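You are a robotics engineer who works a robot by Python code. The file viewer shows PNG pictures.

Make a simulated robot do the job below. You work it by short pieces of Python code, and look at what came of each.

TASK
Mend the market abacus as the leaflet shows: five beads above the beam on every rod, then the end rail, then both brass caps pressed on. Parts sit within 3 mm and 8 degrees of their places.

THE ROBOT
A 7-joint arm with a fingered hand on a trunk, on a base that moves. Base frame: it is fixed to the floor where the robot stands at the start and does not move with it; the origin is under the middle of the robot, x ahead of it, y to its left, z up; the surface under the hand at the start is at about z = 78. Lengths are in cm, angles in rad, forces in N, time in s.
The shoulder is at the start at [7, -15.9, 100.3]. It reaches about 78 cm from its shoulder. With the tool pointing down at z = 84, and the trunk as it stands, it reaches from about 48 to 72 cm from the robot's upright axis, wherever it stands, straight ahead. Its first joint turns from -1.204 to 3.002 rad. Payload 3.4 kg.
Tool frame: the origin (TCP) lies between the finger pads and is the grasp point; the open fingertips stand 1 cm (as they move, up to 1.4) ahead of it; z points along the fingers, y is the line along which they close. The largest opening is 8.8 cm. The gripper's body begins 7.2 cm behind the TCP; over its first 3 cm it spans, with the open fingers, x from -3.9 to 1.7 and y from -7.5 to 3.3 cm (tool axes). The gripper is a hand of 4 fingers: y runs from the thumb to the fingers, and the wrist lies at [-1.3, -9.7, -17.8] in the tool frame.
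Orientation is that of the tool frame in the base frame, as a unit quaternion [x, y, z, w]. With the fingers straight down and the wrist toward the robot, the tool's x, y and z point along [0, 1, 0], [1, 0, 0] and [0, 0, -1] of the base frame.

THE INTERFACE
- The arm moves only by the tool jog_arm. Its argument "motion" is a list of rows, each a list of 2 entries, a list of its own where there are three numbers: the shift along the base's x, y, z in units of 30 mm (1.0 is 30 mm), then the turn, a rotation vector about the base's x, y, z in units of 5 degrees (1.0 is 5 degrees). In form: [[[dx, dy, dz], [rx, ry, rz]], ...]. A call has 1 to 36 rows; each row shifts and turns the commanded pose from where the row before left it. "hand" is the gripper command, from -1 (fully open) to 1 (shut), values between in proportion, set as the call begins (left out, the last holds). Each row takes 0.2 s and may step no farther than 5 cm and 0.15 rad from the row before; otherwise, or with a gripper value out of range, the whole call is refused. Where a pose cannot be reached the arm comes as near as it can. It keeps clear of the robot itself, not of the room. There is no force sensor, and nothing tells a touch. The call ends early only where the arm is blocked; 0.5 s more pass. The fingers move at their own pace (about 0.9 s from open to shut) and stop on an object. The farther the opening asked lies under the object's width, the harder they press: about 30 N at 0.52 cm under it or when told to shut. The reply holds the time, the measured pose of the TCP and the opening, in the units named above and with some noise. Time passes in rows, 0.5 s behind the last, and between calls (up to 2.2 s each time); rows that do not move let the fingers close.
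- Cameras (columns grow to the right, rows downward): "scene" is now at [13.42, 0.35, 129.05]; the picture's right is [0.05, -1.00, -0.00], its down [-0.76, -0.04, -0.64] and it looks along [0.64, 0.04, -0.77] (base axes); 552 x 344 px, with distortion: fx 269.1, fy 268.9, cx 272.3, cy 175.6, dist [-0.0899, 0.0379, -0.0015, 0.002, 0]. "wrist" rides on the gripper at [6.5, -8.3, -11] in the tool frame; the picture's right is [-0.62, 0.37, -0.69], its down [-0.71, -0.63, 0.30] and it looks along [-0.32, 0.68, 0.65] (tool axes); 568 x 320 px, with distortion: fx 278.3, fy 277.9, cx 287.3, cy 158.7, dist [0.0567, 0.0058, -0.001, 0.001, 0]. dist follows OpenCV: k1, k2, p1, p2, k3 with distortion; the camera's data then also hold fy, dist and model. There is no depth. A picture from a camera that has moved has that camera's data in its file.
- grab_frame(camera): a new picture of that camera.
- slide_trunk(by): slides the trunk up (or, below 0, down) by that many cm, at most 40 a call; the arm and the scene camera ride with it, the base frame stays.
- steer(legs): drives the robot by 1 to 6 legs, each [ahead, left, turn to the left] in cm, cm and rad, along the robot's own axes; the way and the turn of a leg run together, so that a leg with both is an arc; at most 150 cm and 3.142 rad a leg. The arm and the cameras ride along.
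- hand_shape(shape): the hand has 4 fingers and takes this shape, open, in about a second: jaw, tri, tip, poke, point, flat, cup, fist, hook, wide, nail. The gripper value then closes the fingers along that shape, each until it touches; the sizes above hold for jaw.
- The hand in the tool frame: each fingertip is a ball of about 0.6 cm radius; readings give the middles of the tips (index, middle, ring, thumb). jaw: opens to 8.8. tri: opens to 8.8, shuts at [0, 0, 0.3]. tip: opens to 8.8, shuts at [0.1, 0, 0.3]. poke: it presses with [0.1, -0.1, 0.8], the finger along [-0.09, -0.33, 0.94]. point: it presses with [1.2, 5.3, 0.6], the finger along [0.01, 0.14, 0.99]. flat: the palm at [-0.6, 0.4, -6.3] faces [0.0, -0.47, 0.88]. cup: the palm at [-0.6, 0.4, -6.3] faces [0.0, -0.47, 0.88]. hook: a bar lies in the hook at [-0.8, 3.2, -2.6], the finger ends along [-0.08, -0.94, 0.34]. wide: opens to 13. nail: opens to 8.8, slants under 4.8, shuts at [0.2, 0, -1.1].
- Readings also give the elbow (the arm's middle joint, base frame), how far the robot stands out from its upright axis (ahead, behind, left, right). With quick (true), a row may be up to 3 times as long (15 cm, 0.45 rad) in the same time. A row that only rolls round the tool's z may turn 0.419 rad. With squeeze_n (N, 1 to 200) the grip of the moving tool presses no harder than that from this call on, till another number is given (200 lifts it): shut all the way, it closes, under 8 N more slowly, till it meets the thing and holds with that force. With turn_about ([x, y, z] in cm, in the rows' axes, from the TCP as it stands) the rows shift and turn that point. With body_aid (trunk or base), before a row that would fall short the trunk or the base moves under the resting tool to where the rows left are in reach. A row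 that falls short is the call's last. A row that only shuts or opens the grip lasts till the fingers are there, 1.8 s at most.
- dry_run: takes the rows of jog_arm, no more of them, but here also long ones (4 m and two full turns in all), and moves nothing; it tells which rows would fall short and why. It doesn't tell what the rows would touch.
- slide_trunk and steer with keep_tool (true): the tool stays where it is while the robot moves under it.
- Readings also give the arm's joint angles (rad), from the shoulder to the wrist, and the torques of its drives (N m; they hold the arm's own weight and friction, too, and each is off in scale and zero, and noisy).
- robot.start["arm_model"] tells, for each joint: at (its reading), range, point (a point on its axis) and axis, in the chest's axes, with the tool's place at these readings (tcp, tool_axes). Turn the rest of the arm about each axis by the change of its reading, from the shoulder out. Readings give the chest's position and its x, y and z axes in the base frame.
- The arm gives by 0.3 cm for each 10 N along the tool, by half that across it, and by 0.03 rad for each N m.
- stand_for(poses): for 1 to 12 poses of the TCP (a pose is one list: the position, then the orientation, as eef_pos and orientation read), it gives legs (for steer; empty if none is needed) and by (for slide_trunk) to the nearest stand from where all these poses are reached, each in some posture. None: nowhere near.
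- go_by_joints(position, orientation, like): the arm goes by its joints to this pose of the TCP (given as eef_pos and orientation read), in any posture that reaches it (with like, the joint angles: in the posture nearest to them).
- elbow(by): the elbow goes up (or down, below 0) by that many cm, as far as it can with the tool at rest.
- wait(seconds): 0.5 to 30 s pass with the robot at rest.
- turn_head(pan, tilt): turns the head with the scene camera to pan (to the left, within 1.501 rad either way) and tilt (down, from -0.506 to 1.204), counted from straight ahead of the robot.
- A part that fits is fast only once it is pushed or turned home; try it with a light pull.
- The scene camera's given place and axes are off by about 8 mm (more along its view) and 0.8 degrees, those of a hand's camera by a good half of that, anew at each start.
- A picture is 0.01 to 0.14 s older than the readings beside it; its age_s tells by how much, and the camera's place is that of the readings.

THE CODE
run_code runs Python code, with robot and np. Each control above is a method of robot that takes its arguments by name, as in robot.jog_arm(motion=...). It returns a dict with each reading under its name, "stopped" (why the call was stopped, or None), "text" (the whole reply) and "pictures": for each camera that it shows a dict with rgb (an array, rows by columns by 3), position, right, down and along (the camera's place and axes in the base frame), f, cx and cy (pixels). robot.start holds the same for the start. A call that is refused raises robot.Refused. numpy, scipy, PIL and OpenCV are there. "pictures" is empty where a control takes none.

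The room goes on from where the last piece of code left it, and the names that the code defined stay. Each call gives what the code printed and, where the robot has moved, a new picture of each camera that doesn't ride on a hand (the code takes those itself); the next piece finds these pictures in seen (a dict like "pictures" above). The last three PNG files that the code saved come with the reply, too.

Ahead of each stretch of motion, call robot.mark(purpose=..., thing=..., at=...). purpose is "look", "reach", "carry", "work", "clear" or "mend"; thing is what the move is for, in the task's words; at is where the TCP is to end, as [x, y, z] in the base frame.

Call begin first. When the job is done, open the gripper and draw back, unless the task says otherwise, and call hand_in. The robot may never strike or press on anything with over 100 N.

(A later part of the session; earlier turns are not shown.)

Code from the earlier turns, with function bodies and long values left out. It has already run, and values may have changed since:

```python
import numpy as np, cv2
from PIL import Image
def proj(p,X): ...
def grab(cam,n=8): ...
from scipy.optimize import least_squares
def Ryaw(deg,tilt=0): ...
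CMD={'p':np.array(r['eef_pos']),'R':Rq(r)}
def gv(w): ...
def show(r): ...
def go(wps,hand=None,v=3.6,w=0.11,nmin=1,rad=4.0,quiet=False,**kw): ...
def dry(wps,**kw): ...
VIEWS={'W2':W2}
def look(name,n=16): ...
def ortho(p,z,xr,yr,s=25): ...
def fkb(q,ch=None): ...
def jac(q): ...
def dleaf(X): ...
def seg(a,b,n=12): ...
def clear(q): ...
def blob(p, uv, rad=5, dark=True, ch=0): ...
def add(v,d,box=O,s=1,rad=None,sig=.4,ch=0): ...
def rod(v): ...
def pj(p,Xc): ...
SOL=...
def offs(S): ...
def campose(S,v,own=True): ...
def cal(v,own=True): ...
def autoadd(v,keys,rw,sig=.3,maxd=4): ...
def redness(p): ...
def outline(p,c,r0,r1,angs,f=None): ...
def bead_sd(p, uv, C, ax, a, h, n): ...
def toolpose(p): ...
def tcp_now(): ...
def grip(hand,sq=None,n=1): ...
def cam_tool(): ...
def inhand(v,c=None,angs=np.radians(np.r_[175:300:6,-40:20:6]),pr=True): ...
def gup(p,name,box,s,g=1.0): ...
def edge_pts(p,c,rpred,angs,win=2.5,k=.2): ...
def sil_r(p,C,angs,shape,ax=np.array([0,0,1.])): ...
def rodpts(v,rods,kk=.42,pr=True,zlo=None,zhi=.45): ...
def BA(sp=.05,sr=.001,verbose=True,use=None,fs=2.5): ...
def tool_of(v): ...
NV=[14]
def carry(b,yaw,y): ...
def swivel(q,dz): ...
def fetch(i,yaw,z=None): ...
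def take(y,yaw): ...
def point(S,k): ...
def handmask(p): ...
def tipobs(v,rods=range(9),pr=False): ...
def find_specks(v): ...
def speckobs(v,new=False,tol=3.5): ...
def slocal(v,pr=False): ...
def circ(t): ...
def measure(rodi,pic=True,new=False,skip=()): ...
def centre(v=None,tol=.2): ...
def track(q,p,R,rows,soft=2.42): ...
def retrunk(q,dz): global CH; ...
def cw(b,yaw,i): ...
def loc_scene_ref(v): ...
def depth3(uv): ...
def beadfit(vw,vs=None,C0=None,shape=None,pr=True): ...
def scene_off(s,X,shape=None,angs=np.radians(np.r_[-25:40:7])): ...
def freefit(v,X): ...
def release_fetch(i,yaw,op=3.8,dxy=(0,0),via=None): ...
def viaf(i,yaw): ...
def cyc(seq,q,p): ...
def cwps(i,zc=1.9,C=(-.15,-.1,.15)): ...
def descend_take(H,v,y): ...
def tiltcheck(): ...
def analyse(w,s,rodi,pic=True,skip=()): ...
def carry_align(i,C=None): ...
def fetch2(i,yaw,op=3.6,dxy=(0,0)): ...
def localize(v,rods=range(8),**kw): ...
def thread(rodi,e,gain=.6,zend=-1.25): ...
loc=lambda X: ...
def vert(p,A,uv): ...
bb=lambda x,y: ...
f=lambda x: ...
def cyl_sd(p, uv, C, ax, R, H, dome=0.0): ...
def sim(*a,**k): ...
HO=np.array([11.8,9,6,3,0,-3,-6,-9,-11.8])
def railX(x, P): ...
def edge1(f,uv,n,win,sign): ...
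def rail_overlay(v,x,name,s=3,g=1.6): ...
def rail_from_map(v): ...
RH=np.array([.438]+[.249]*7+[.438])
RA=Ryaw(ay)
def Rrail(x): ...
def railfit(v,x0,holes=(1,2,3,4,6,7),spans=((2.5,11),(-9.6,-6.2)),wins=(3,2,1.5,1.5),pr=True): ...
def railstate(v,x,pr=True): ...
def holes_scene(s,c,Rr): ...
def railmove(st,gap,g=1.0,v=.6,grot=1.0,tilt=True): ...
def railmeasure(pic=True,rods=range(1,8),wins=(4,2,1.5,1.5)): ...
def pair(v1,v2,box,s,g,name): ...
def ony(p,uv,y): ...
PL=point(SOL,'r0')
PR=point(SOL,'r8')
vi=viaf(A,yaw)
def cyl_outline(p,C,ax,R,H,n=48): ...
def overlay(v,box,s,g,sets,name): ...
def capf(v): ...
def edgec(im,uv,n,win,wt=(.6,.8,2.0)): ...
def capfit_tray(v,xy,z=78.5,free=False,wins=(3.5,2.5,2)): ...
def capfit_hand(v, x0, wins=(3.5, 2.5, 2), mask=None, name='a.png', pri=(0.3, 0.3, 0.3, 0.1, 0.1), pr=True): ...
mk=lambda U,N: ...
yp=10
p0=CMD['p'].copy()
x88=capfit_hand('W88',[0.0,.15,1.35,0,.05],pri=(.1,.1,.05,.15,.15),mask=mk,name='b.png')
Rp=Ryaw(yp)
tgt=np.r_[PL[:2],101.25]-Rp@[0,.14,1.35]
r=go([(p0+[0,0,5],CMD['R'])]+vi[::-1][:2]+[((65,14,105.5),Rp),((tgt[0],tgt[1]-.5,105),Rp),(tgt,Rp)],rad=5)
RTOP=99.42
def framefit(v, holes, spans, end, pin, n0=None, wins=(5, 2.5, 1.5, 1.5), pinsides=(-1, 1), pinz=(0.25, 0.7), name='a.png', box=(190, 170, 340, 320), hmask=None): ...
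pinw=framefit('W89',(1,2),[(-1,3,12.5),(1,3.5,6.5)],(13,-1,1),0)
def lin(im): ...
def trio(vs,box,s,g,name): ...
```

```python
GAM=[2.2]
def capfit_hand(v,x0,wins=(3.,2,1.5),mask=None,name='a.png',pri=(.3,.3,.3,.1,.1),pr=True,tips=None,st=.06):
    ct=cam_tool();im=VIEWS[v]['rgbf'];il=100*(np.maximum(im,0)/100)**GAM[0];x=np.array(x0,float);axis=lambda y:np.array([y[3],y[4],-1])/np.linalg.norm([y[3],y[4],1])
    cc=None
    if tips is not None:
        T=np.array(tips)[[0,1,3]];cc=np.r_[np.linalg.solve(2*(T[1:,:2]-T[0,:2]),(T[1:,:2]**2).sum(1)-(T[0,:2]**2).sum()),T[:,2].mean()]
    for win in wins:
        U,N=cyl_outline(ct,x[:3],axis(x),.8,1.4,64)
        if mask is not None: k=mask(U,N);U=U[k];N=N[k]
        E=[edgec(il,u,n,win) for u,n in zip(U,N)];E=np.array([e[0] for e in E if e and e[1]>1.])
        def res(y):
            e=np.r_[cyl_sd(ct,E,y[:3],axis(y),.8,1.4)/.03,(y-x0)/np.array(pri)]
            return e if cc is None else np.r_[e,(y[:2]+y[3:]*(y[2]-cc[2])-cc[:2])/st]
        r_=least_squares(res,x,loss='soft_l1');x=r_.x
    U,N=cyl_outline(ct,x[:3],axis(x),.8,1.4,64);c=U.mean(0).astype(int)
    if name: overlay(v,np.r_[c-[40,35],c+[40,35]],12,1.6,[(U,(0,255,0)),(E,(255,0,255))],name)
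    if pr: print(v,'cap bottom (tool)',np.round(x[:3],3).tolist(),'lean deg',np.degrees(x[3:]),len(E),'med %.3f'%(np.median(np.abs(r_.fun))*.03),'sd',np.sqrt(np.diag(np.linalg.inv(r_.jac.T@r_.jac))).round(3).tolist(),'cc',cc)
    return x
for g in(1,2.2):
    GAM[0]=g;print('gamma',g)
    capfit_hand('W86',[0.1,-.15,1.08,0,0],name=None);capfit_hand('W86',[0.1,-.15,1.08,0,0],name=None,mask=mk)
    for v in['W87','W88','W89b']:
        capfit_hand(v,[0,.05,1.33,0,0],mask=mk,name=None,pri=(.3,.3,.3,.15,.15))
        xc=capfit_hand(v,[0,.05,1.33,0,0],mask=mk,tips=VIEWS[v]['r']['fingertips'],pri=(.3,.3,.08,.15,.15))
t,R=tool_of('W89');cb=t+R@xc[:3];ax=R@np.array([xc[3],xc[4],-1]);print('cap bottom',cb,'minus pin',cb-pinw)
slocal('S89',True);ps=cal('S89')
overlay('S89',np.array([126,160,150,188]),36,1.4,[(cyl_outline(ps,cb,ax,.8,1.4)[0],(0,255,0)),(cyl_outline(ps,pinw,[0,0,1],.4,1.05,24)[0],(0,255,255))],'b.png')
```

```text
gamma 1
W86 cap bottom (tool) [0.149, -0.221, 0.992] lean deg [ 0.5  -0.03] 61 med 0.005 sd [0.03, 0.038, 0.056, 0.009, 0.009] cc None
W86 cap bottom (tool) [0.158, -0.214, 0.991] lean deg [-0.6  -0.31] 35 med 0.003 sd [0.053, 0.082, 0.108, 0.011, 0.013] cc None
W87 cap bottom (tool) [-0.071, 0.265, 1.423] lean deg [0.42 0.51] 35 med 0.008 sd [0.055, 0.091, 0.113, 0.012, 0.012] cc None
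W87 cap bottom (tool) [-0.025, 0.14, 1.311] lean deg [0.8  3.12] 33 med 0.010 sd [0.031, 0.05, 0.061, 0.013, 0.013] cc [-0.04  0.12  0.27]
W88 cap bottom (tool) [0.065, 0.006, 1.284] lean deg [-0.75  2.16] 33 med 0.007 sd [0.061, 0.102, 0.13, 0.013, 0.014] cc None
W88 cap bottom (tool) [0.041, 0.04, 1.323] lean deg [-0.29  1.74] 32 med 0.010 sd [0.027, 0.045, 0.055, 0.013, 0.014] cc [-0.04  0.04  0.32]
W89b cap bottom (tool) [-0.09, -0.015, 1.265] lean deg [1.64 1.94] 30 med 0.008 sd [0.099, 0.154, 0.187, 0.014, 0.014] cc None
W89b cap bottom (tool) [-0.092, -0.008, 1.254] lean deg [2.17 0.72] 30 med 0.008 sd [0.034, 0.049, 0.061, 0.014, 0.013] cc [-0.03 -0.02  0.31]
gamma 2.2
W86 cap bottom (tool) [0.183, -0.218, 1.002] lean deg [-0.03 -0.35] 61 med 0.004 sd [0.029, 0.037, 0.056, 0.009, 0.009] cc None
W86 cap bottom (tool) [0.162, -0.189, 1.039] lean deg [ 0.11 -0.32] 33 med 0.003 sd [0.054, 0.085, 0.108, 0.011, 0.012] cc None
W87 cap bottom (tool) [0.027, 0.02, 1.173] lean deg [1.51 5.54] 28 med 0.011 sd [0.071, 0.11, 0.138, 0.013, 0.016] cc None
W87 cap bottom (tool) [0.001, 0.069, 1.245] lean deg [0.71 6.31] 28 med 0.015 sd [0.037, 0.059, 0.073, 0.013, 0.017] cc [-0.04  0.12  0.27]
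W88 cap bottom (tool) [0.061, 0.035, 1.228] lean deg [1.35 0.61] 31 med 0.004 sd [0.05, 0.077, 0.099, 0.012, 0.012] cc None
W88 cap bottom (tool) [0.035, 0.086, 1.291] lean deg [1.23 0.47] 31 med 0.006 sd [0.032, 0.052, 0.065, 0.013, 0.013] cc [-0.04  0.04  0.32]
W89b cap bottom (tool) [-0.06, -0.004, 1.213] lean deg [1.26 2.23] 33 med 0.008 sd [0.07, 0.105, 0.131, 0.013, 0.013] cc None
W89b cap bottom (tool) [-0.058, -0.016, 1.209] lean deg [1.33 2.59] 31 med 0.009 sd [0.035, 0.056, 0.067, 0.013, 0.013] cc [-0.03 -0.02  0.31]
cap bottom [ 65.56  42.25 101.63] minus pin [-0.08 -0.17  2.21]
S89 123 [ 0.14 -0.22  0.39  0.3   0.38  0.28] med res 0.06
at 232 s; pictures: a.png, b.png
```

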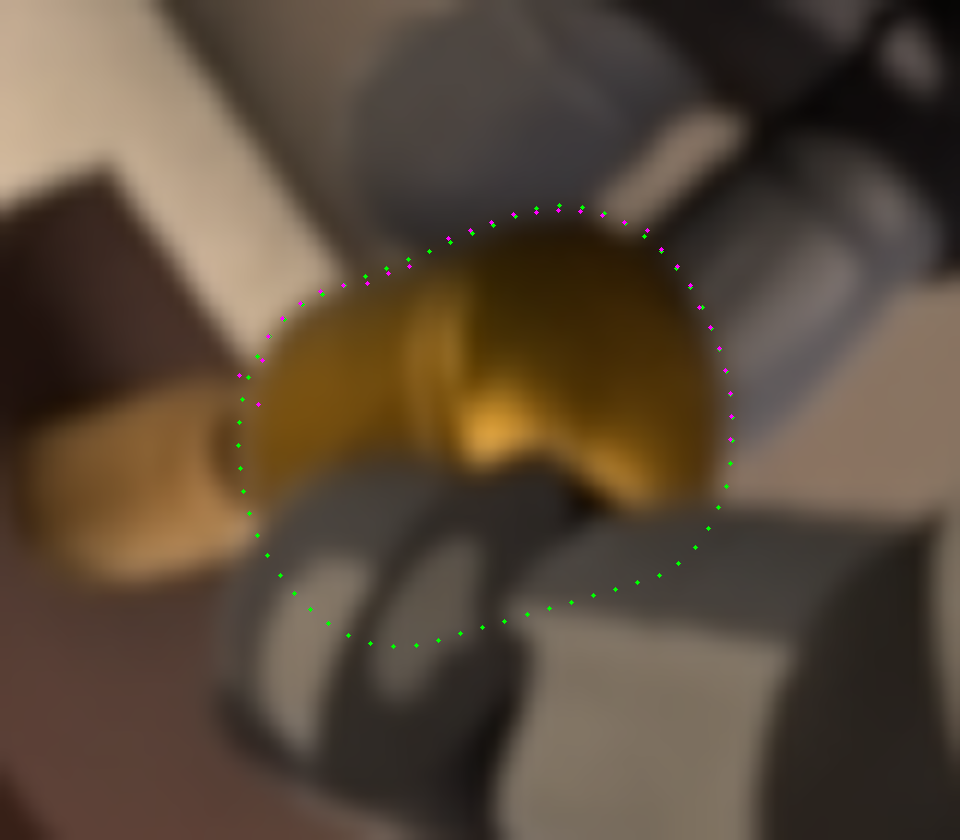

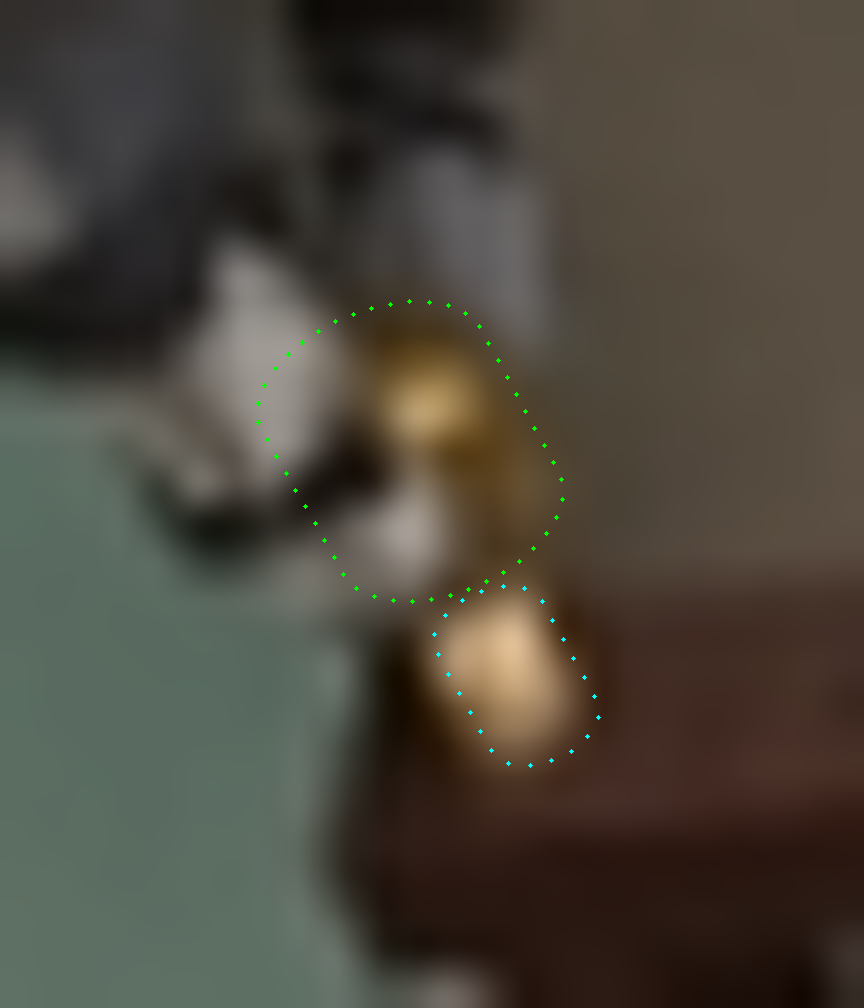

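```python
GAM[0]=1.5
r=go([(CMD['p']+[.10,.17,-.72],CMD['R'])],v=.5)
NV[0]=89
def capmeasure(pin=0,holes=(1,2),spans=[(-1,3,12.5),(1,3.5,6.5)],end=(13,-1,1),x0=None,**kw):
    global xc
    NV[0]+=1;w='W%d'%NV[0];look(w,48)
    pw=framefit(w,holes,spans,end,pin,**kw)
    xc=capfit_hand(w,xc if x0 is None else x0,mask=mk,tips=VIEWS[w]['r']['fingertips'],pri=(.2,.2,.1,.1,.1),name='b.png')
    t,R=tool_of(w);cb=t+R@xc[:3];ax=R@np.array([xc[3],xc[4],-1]);print('tcp',t,'cap bottom - pin base',cb-pw,'lean (base x,y)',np.degrees(ax[:2]));return cb-pw,ax
d,ax=capmeasure(pinz=(.15,.5))
```

```text
t 232.3 stop None pos [65.54, 42.49, 102.05] err [-0.07 -0.09  0.17] rot err [0.07 0.09 0.39] w 0.74 
   q [1.562, 0.464, 1.578, 1.051, -2.157, -1.264, 1.14] elb [43.54, 12.7, 120.04] chz 120.05 
   tq [13.9, -0.44, 4.92, -0.09, -0.27, 0.3, -0.02] tips [[0.79, 0.84, 0.32], [-0.67, 0.98, 0.29], [-2.13, -0.39, -5.54], [0.02, -1.21, 0.31]]
W90 n [0.02, -0.14, 0.12, 0.0, -0.1, 0.0, -0.0, -0.01, -0.01] sd [0.06 0.05 0.08] {'e0': (34, 0.08), 'e1': (15, 0.16), 'end': (5, 0.16), 'h1': (11, 0.57), 'h2': (16, 0.25), 'pin+1': (5, 0.05), 'pin-1': (4, 0.48)}
W90 cap bottom (tool) [-0.02, -0.077, 1.182] lean deg [-0.63  3.86] 33 med 0.008 sd [0.029, 0.04, 0.05, 0.013, 0.012] cc [-0.03 -0.02  0.31]
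tcp [ 65.61  42.4  102.14] cap bottom - pin base [-0.1  -0.06  1.53] lean (base x,y) [ 3.96 -0.  ]
at 232 s; pictures: scene, a.png, b.png
```

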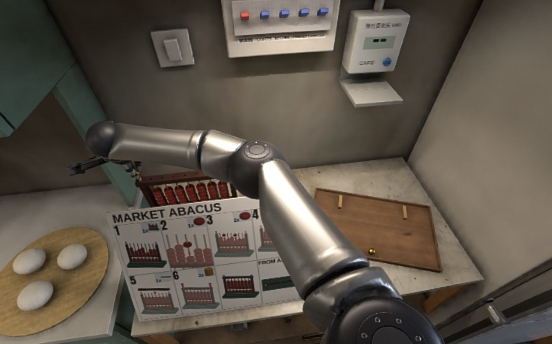

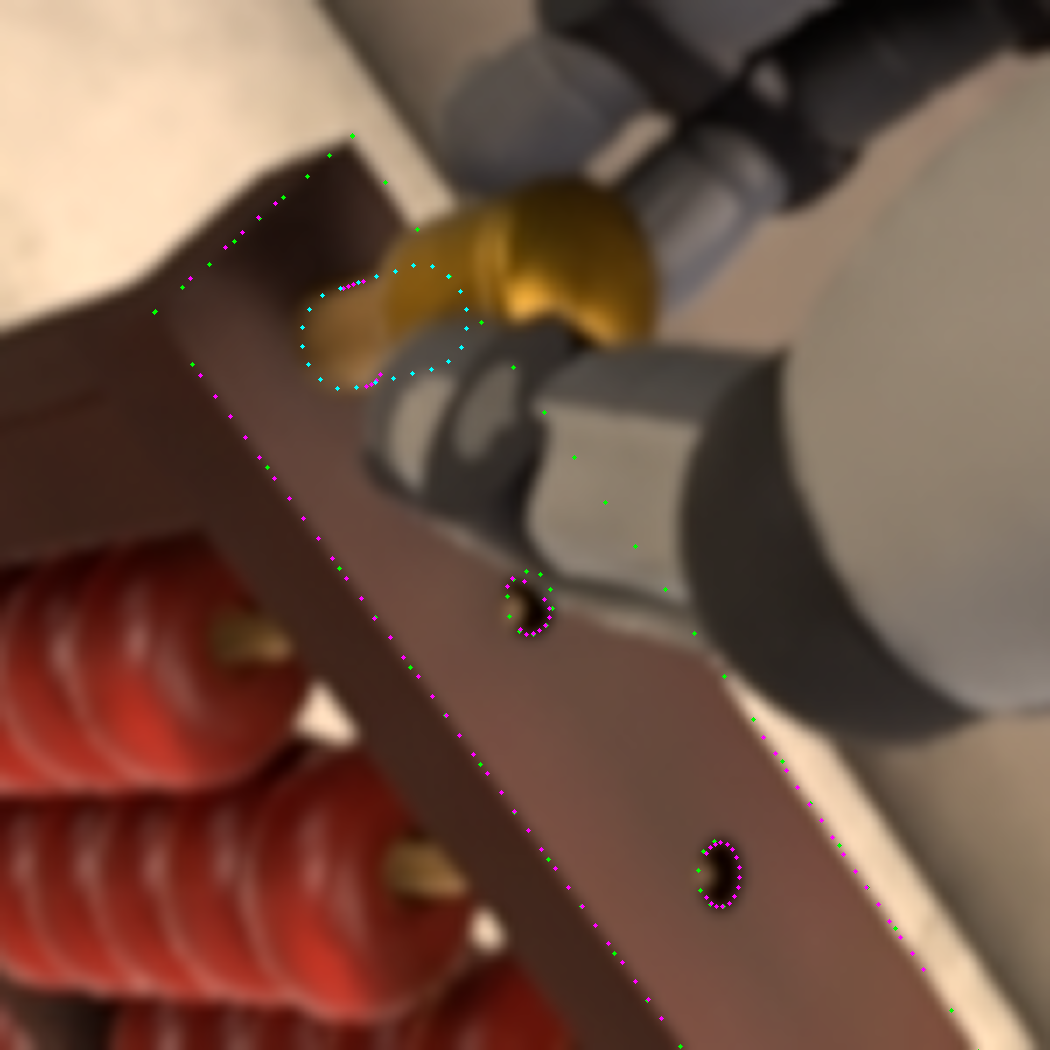

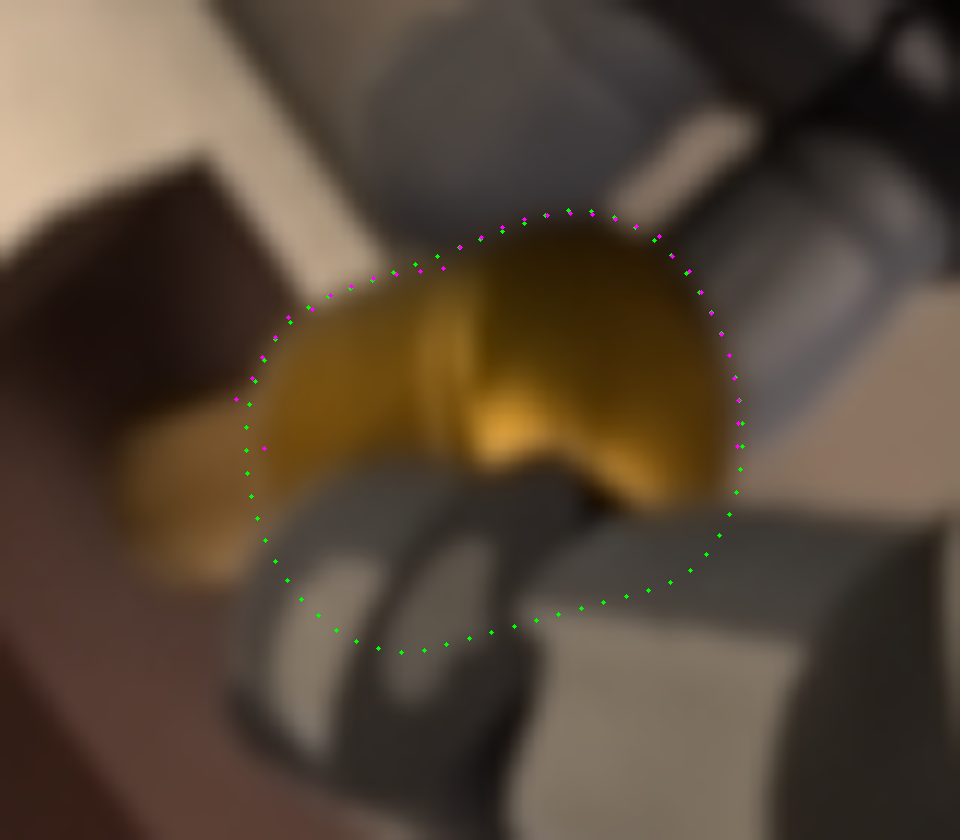

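```python
r=go([(CMD['p']+[.07,.09,-.2],CMD['R']),(CMD['p']+[.07,.09,-.8],CMD['R'])],v=.2,rad=.1)
d,ax=capmeasure(holes=(2,),pinsides=(),pinz=(.15,.3))
```

```text
t 234.0 stop None pos [65.64, 42.65, 101.19] err [-0.04 -0.02  0.11] rot err [0.16 0.01 0.39] w 0.74 
   q [1.552, 0.457, 1.567, 1.044, -2.162, -1.246, 1.148] elb [43.43, 13.29, 119.77] chz 120.05 
   tq [13.87, 0.47, 4.84, 0.38, -0.24, 0.31, 0.04] tips [[0.73, 0.94, 0.26], [-0.67, 0.98, 0.29], [-2.13, -0.39, -5.54], [0.02, -1.21, 0.31]]
W91 n [-0.11, -0.03, -0.06, -0.04, -0.91, 0.07, 0.0, 0.0, 0.0] sd [0.12 0.06 0.12] {'e0': (31, 0.07), 'e1': (15, 0.27), 'end': (8, 0.49), 'h2': (16, 0.34)}
W91 cap bottom (tool) [-0.025, -0.071, 1.17] lean deg [0.39 3.75] 34 med 0.007 sd [0.027, 0.04, 0.051, 0.012, 0.013] cc [ 0.   -0.01  0.29]
tcp [ 65.56  42.55 101.3 ] cap bottom - pin base [-0.13  0.07  0.71] lean (base x,y) [2.74 0.9 ]
at 234 s; pictures: scene, a.png, b.png
```

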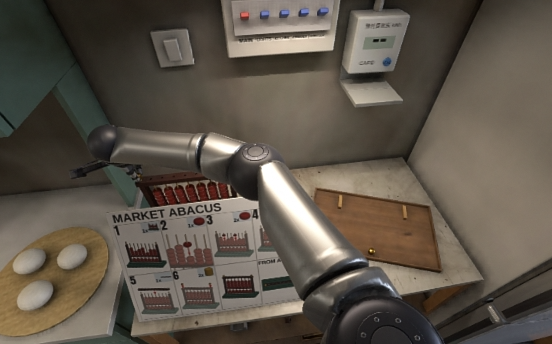

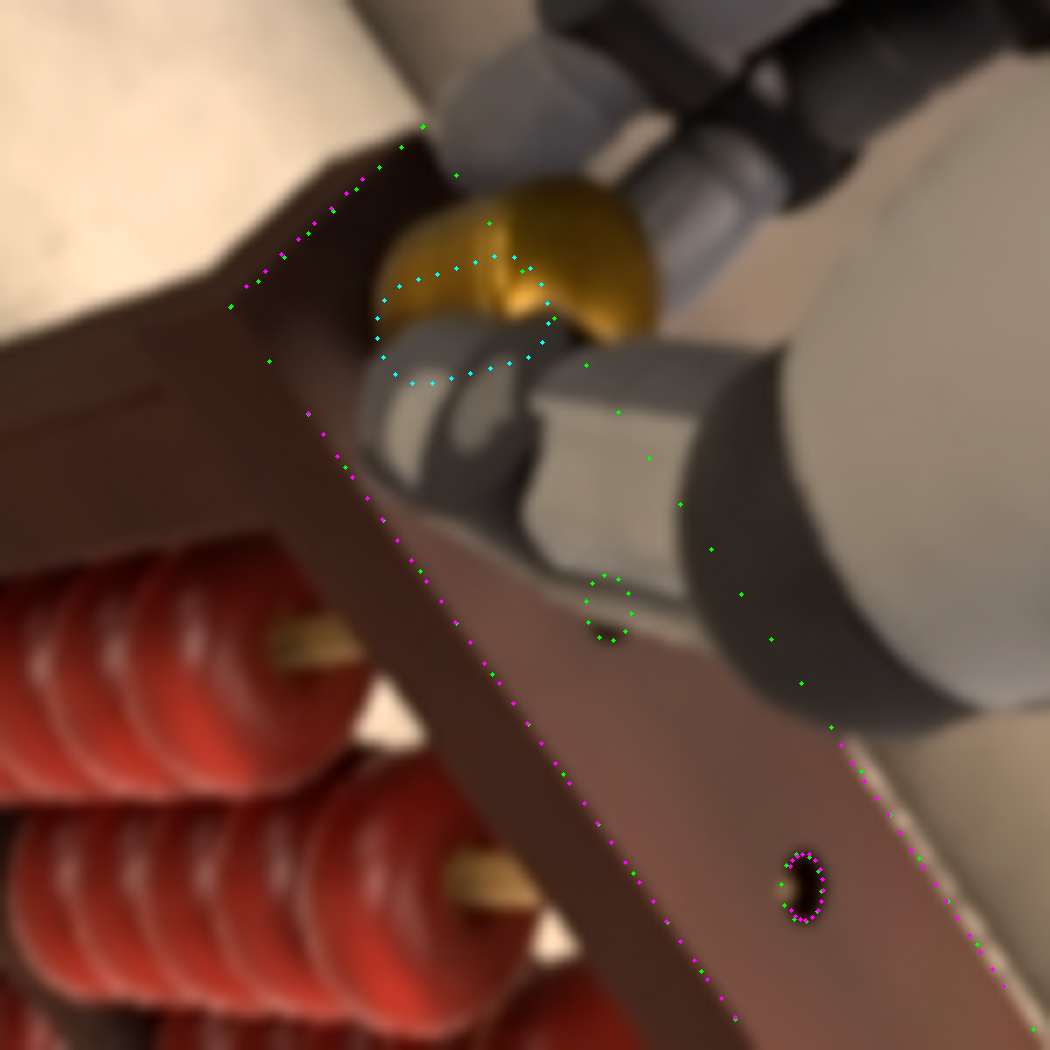

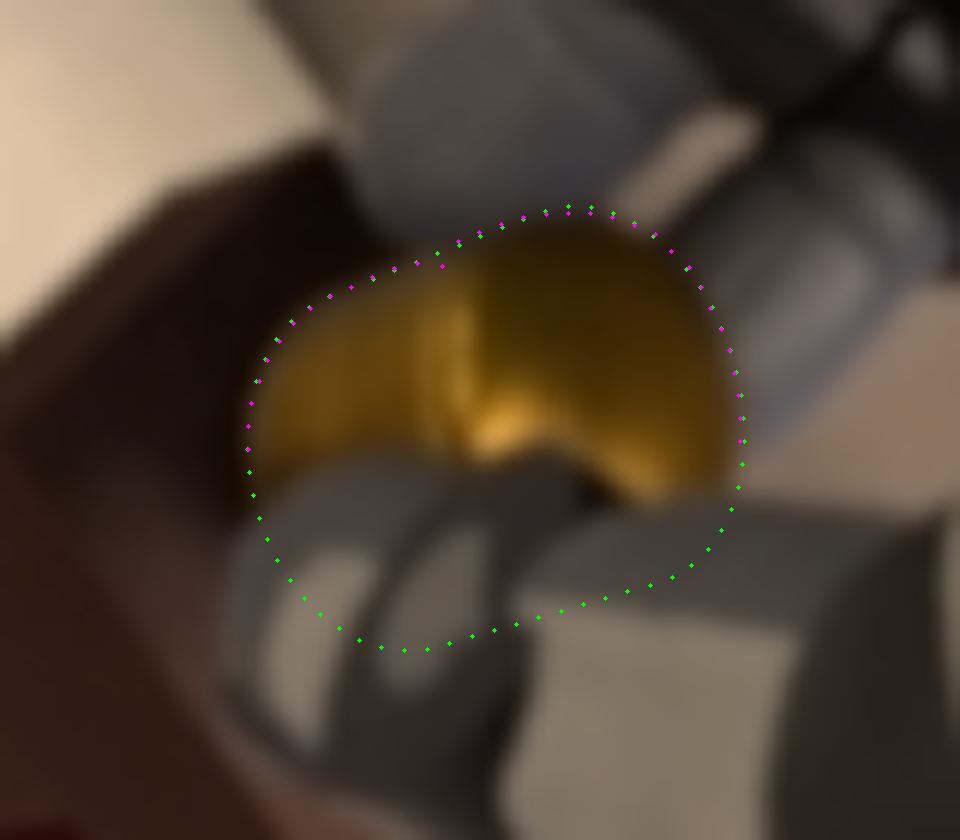

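```python
robot.mark(purpose='work',thing='brass cap',at=[65.6,42.6,100.5])
r=go([(CMD['p']+[0.02,-.02,-.8],CMD['R'])],v=.25,hand=1,squeeze_n=16)
d,ax=capmeasure(holes=(2,),spans=[(-1,3.5,11.5),(1,4,5.2)],pinsides=(),pinz=(.15,.3))
```

```text
t 235.7 stop None pos [65.51, 42.7, 100.76] err [-0.19  0.05  0.48] rot err [ 0.34 -0.13  0.23] w 0.54 
   q [1.545, 0.454, 1.56, 1.035, -2.164, -1.232, 1.154] elb [43.64, 13.34, 119.42] chz 120.08 
   tq [11.69, 0.53, 3.47, 0.34, 0.09, 0.06, 0.02] tips [[0.71, 0.64, 0.34], [-0.67, 0.98, 0.29], [-2.13, -0.39, -5.54], [-0.02, -1.07, 0.17]]
W92 n [0.08, -0.07, -0.03, 0.01, -0.01, -0.01, 0.0, 0.0, 0.0] sd [0.05 0.05 0.07] {'e0': (27, 0.16), 'e1': (7, 0.09), 'end': (8, 0.23), 'h2': (20, 0.46)}
W92 cap bottom (tool) [-0.107, -0.036, 1.105] lean deg [-4.64  2.32] 30 med 0.009 sd [0.029, 0.042, 0.052, 0.013, 0.015] cc [-0.18  0.01  0.27]
tcp [ 65.61  42.55 100.74] cap bottom - pin base [-0.05 -0.01  0.22] lean (base x,y) [ 2.98 -4.37]
at 236 s; pictures: scene, a.png, b.png
```

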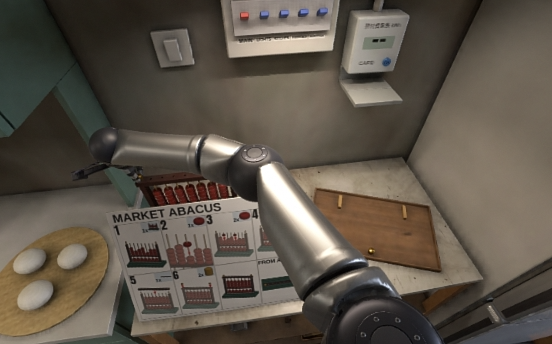

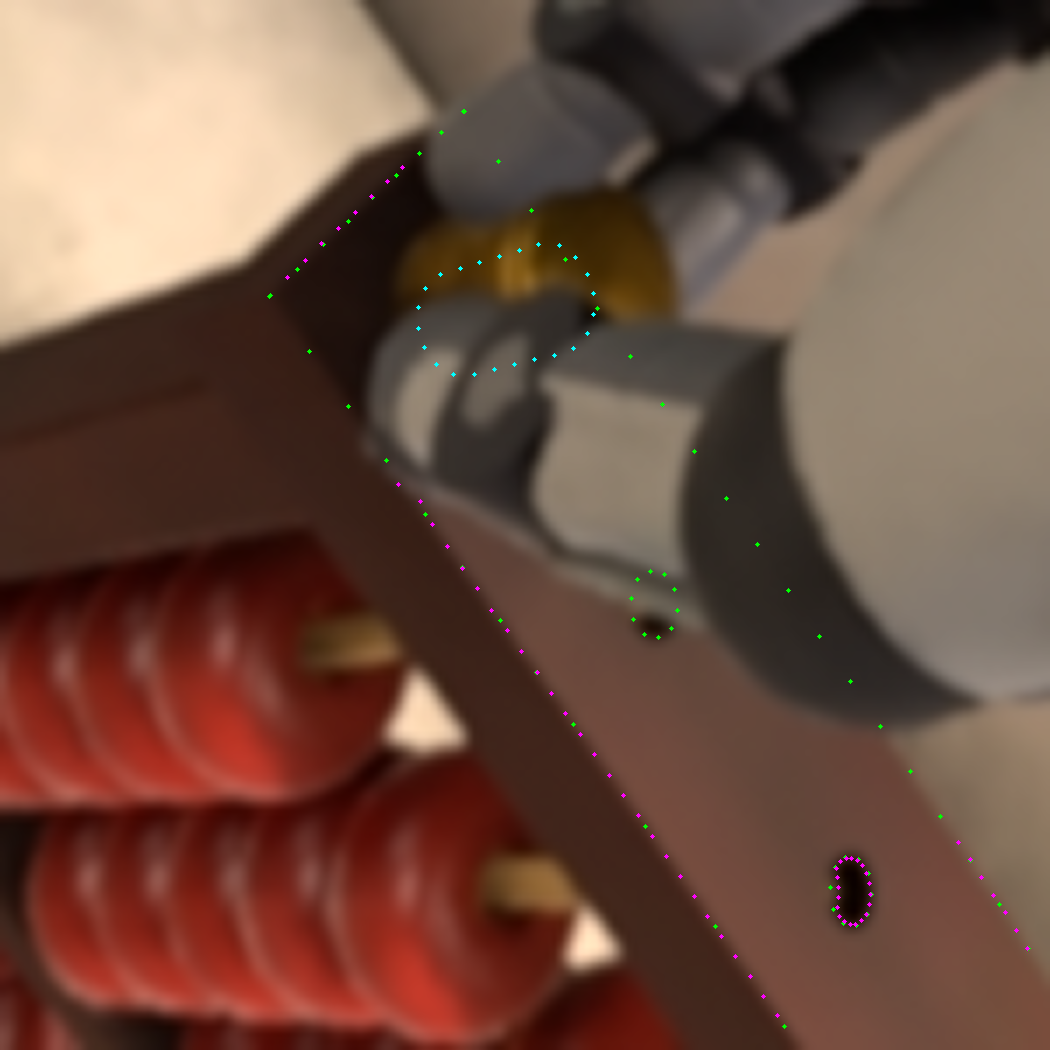

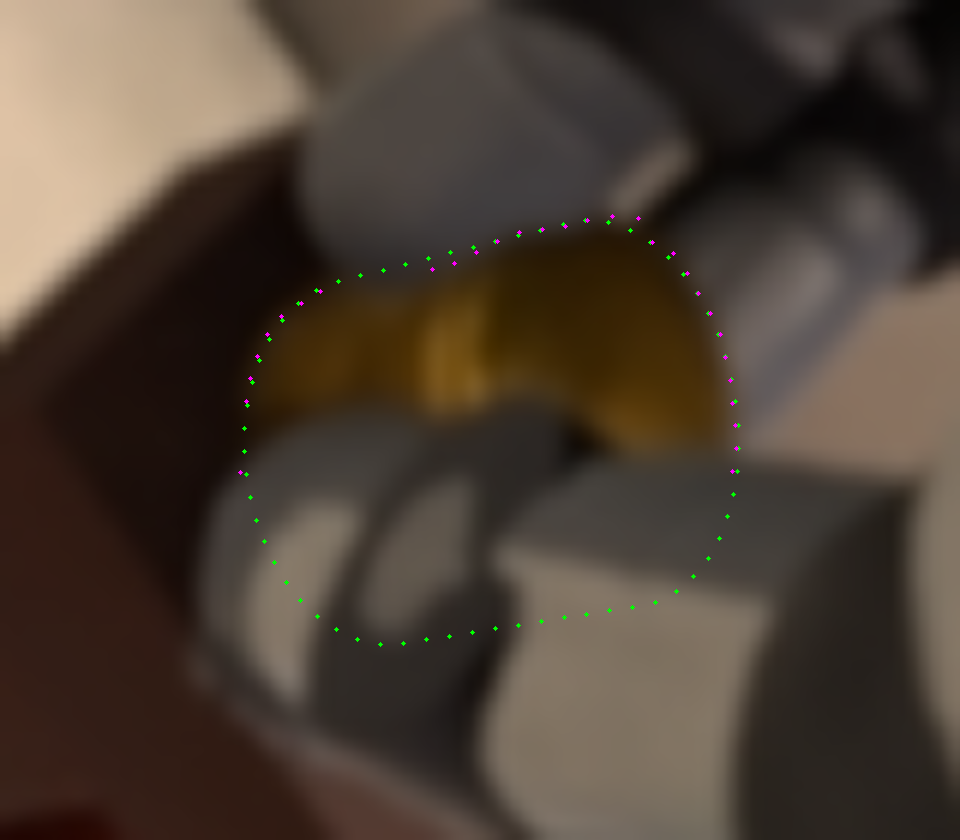

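```python
r=go([(CMD['p']+[0.03,0,-.5],CMD['R'])],v=.2,hand=1,squeeze_n=22)
d,ax=capmeasure(holes=(2,),spans=[(-1,3.5,11.5),(1,4,5.2)],pinsides=(),pinz=(.15,.3))
```

```text
t 237.0 stop None pos [65.38, 42.85, 100.38] err [-0.35  0.2   0.6 ] rot err [ 0.25 -0.06  0.3 ] w 0.42 
   q [1.532, 0.449, 1.58, 1.03, -2.176, -1.237, 1.147] elb [43.46, 13.43, 118.79] chz 119.91 
   tq [9.62, 1.2, 2.83, -0.95, -0.32, -0.18, -0.08] tips [[0.7, -0.03, 0.01], [-1.24, 0.67, 0.32], [-2.13, -0.39, -5.54], [0.22, -0.41, 0.09]]
W93 n [0.17, -0.01, 0.06, 0.01, -0.05, -0.02, 0.0, 0.0, 0.0] sd [0.05 0.05 0.07] {'e0': (27, 0.07), 'e1': (7, 0.16), 'end': (10, 0.56), 'h2': (20, 0.49)}
W93 cap bottom (tool) [-0.002, 0.183, 1.146] lean deg [-11.87  -9.6 ] 23 med 0.015 sd [0.038, 0.056, 0.076, 0.017, 0.019] cc [-0.18  0.58  0.14]
tcp [ 65.46  42.65 100.37] cap bottom - pin base [ 0.    0.23 -0.2 ] lean (base x,y) [ -7.34 -13.47]
at 237 s; pictures: scene, a.png, b.png
```

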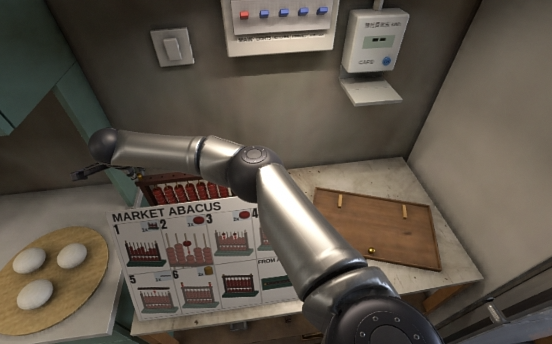

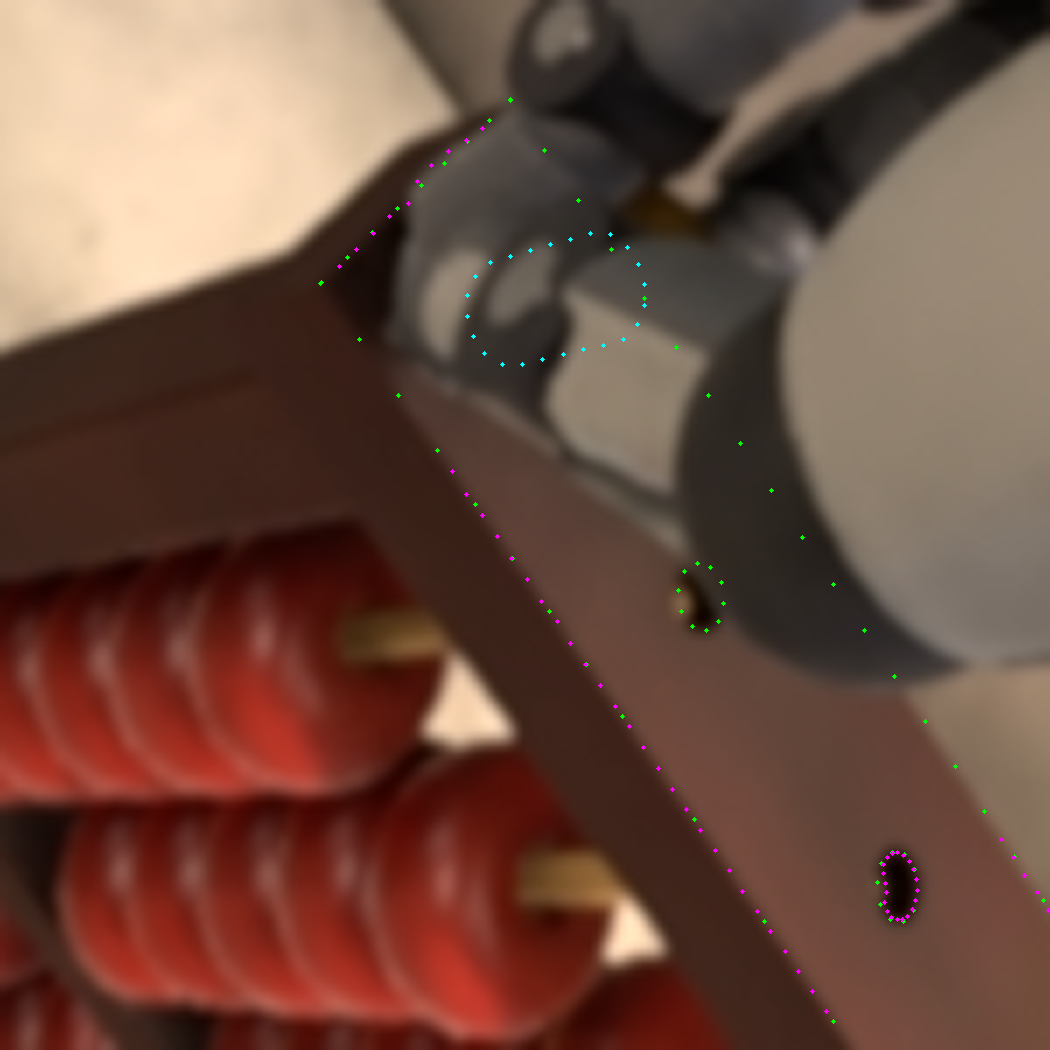

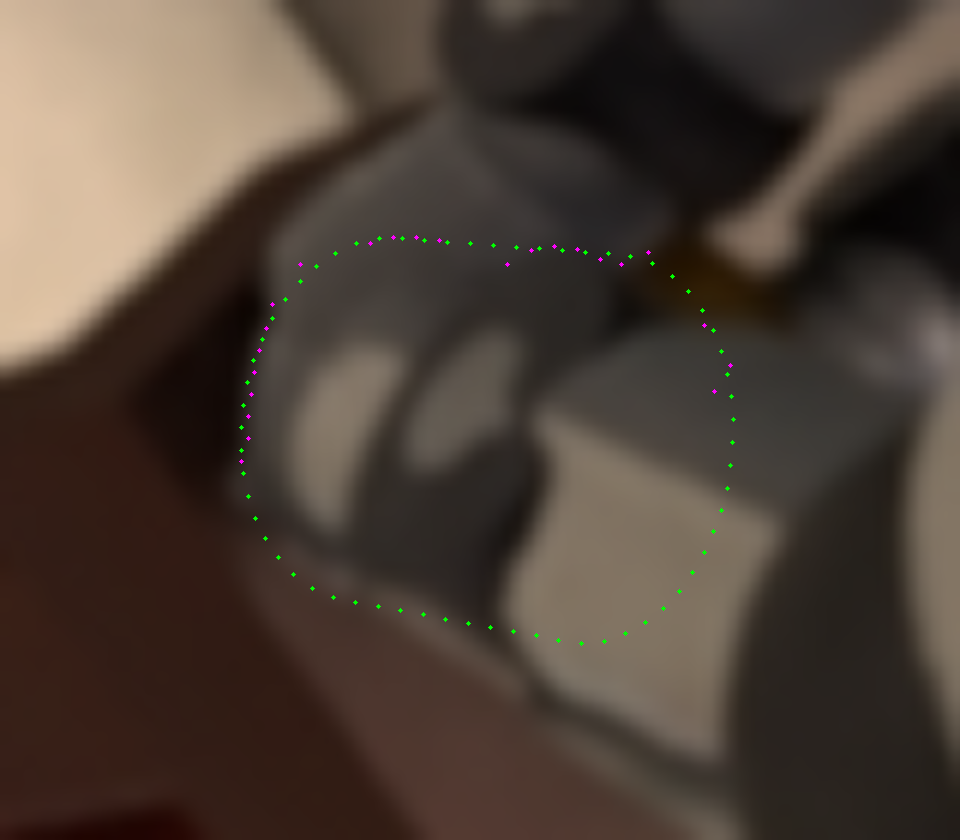

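```python
robot.mark(purpose='work',thing='brass cap',at=[65.6,42.5,102.2])
r=go([(CMD['p']+[0,0,.5],CMD['R'])],v=.3,hand=gv(3.0),squeeze_n=8)
NV[0]+=1;w='W%d'%NV[0];look(w,48);pw=framefit(w,(2,),[(-1,3.5,11.5),(1,4,5.2)],(13,-1,1),0,pinsides=(),pinz=(.15,.3))
t,R=tool_of(w);x0=np.r_[R.T@(pw+[0,0,.1]-t),0,0];print(x0)
x=capfit_hand(w,x0,name='b.png');print('cap bottom - pin base',t+R@x[:3]-pw,'tcp',t)
```

```text
t 237.9 stop None pos [65.65, 42.64, 100.35] err [-0.08 -0.01  0.07] rot err [ 0.09 -0.07  0.3 ] w 2.42 
   q [1.534, 0.454, 1.578, 1.033, -2.175, -1.239, 1.147] elb [43.52, 13.17, 118.97] chz 119.81 
   tq [13.9, 0.57, 4.81, 0.32, -0.22, 0.25, -0.05] tips [[0.88, 1.5, 0.19], [-1.31, 2.0, 0.29], [-2.12, -0.5, -5.21], [0.15, -1.63, 0.19]]
W94 n [0.03, -0.25, -0.02, 0.02, -0.0, -0.04, 0.0, 0.0, 0.0] sd [0.06 0.06 0.1 ] {'e0': (22, 0.46), 'e1': (7, 0.09), 'end': (8, 0.5), 'h2': (1, 1.39)}
[ 0.2  -0.01  0.83  0.    0.  ]
W94 cap bottom (tool) [0.41, -0.213, 0.56] lean deg [-8.86  3.82] 31 med 0.019 sd [0.056, 0.064, 0.098, 0.022, 0.018] cc None
cap bottom - pin base [-0.24  0.17  0.37] tcp [ 65.69  42.24 100.35]
at 238 s; pictures: scene, a.png, b.png
```

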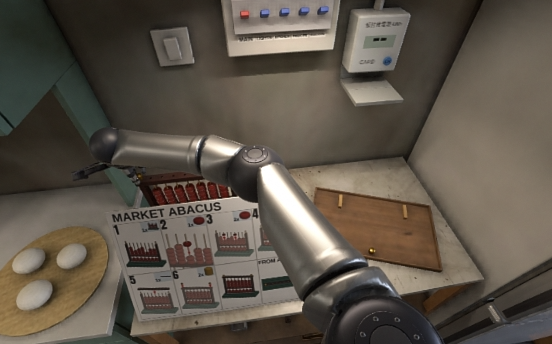

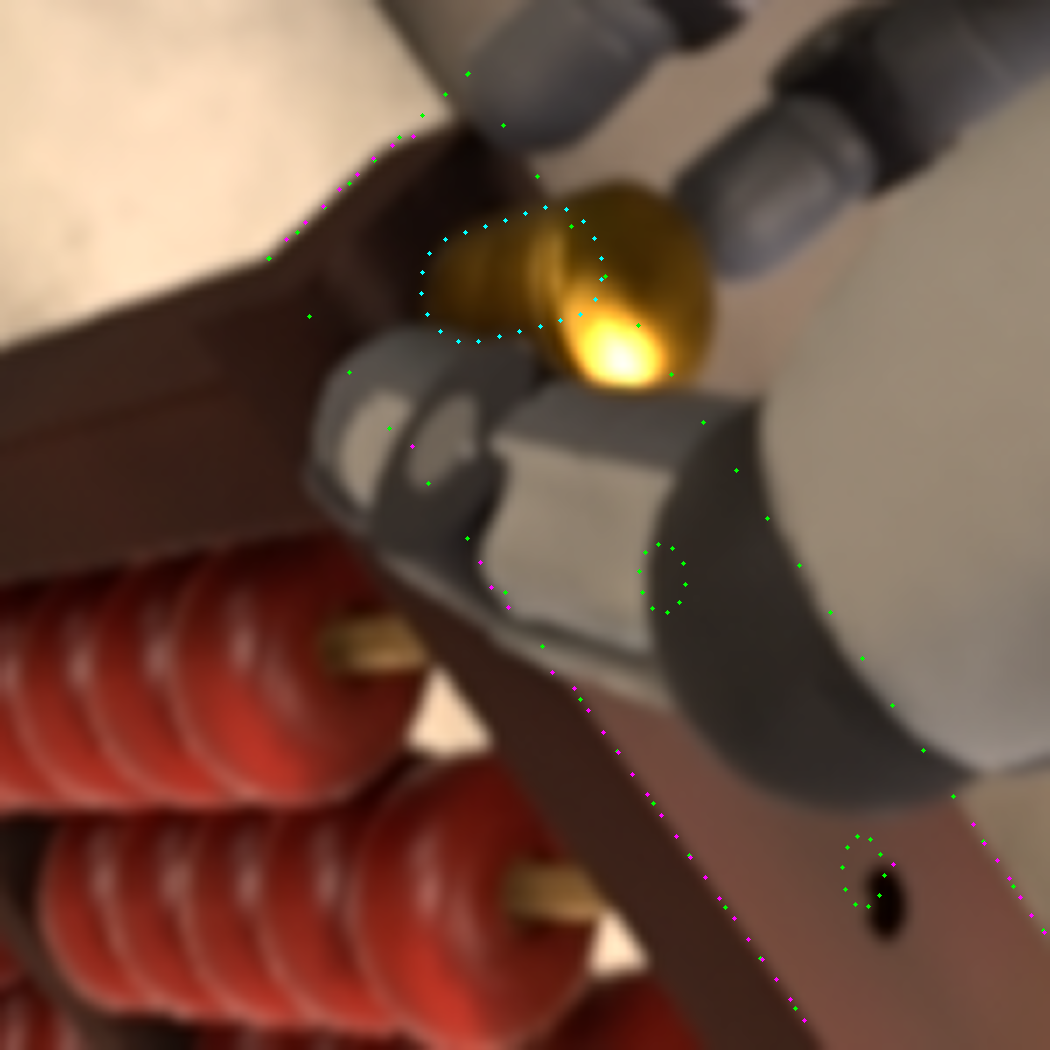

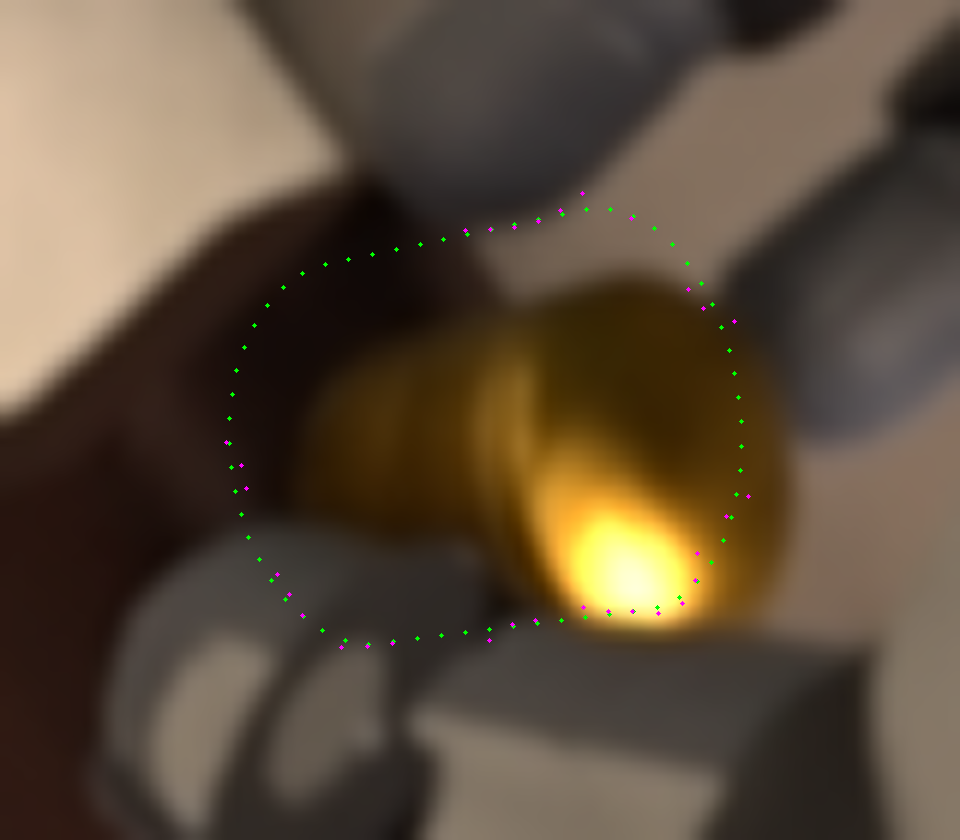

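```python
NV[0]+=1;w='W%d'%NV[0];look(w,64)
pw=framefit(w,(2,),[(-1,3.5,7.5),(1,4,5.2)],(13,-1,-.3),0,pinsides=(),pinz=(.15,.3),n0=[.05,.05,0.0,0,0,0],wins=(2.5,3,2,1.5))
t,R=tool_of(w);x0=np.r_[R.T@(pw+[0,0,.2]-t),0,0];print(x0)
x=capfit_hand(w,x0,name='b.png',mask=lambda U,N:(N[:,1]<.12)|(N[:,0]>.75),wins=(4,2.5,1.5));print('cap bottom - pin base',t+R@x[:3]-pw,'tcp',t)
```

```text
W95 n [0.02, 0.08, -0.02, 0.01, -0.02, 0.03, 0.0, 0.0, 0.0] sd [0.06 0.07 0.08] {'e0': (6, 0.03), 'e1': (7, 0.14), 'end': (2, 0.62), 'h2': (20, 0.36)}
[-0.13 -0.06  0.73  0.    0.  ]
W95 cap bottom (tool) [-0.193, -0.094, 0.722] lean deg [2.04 0.09] 36 med 0.006 sd [0.05, 0.076, 0.091, 0.011, 0.013] cc None
cap bottom - pin base [-0.02 -0.07  0.2 ] tcp [ 65.68  42.58 100.35]
at 238 s; pictures: a.png, b.png
```

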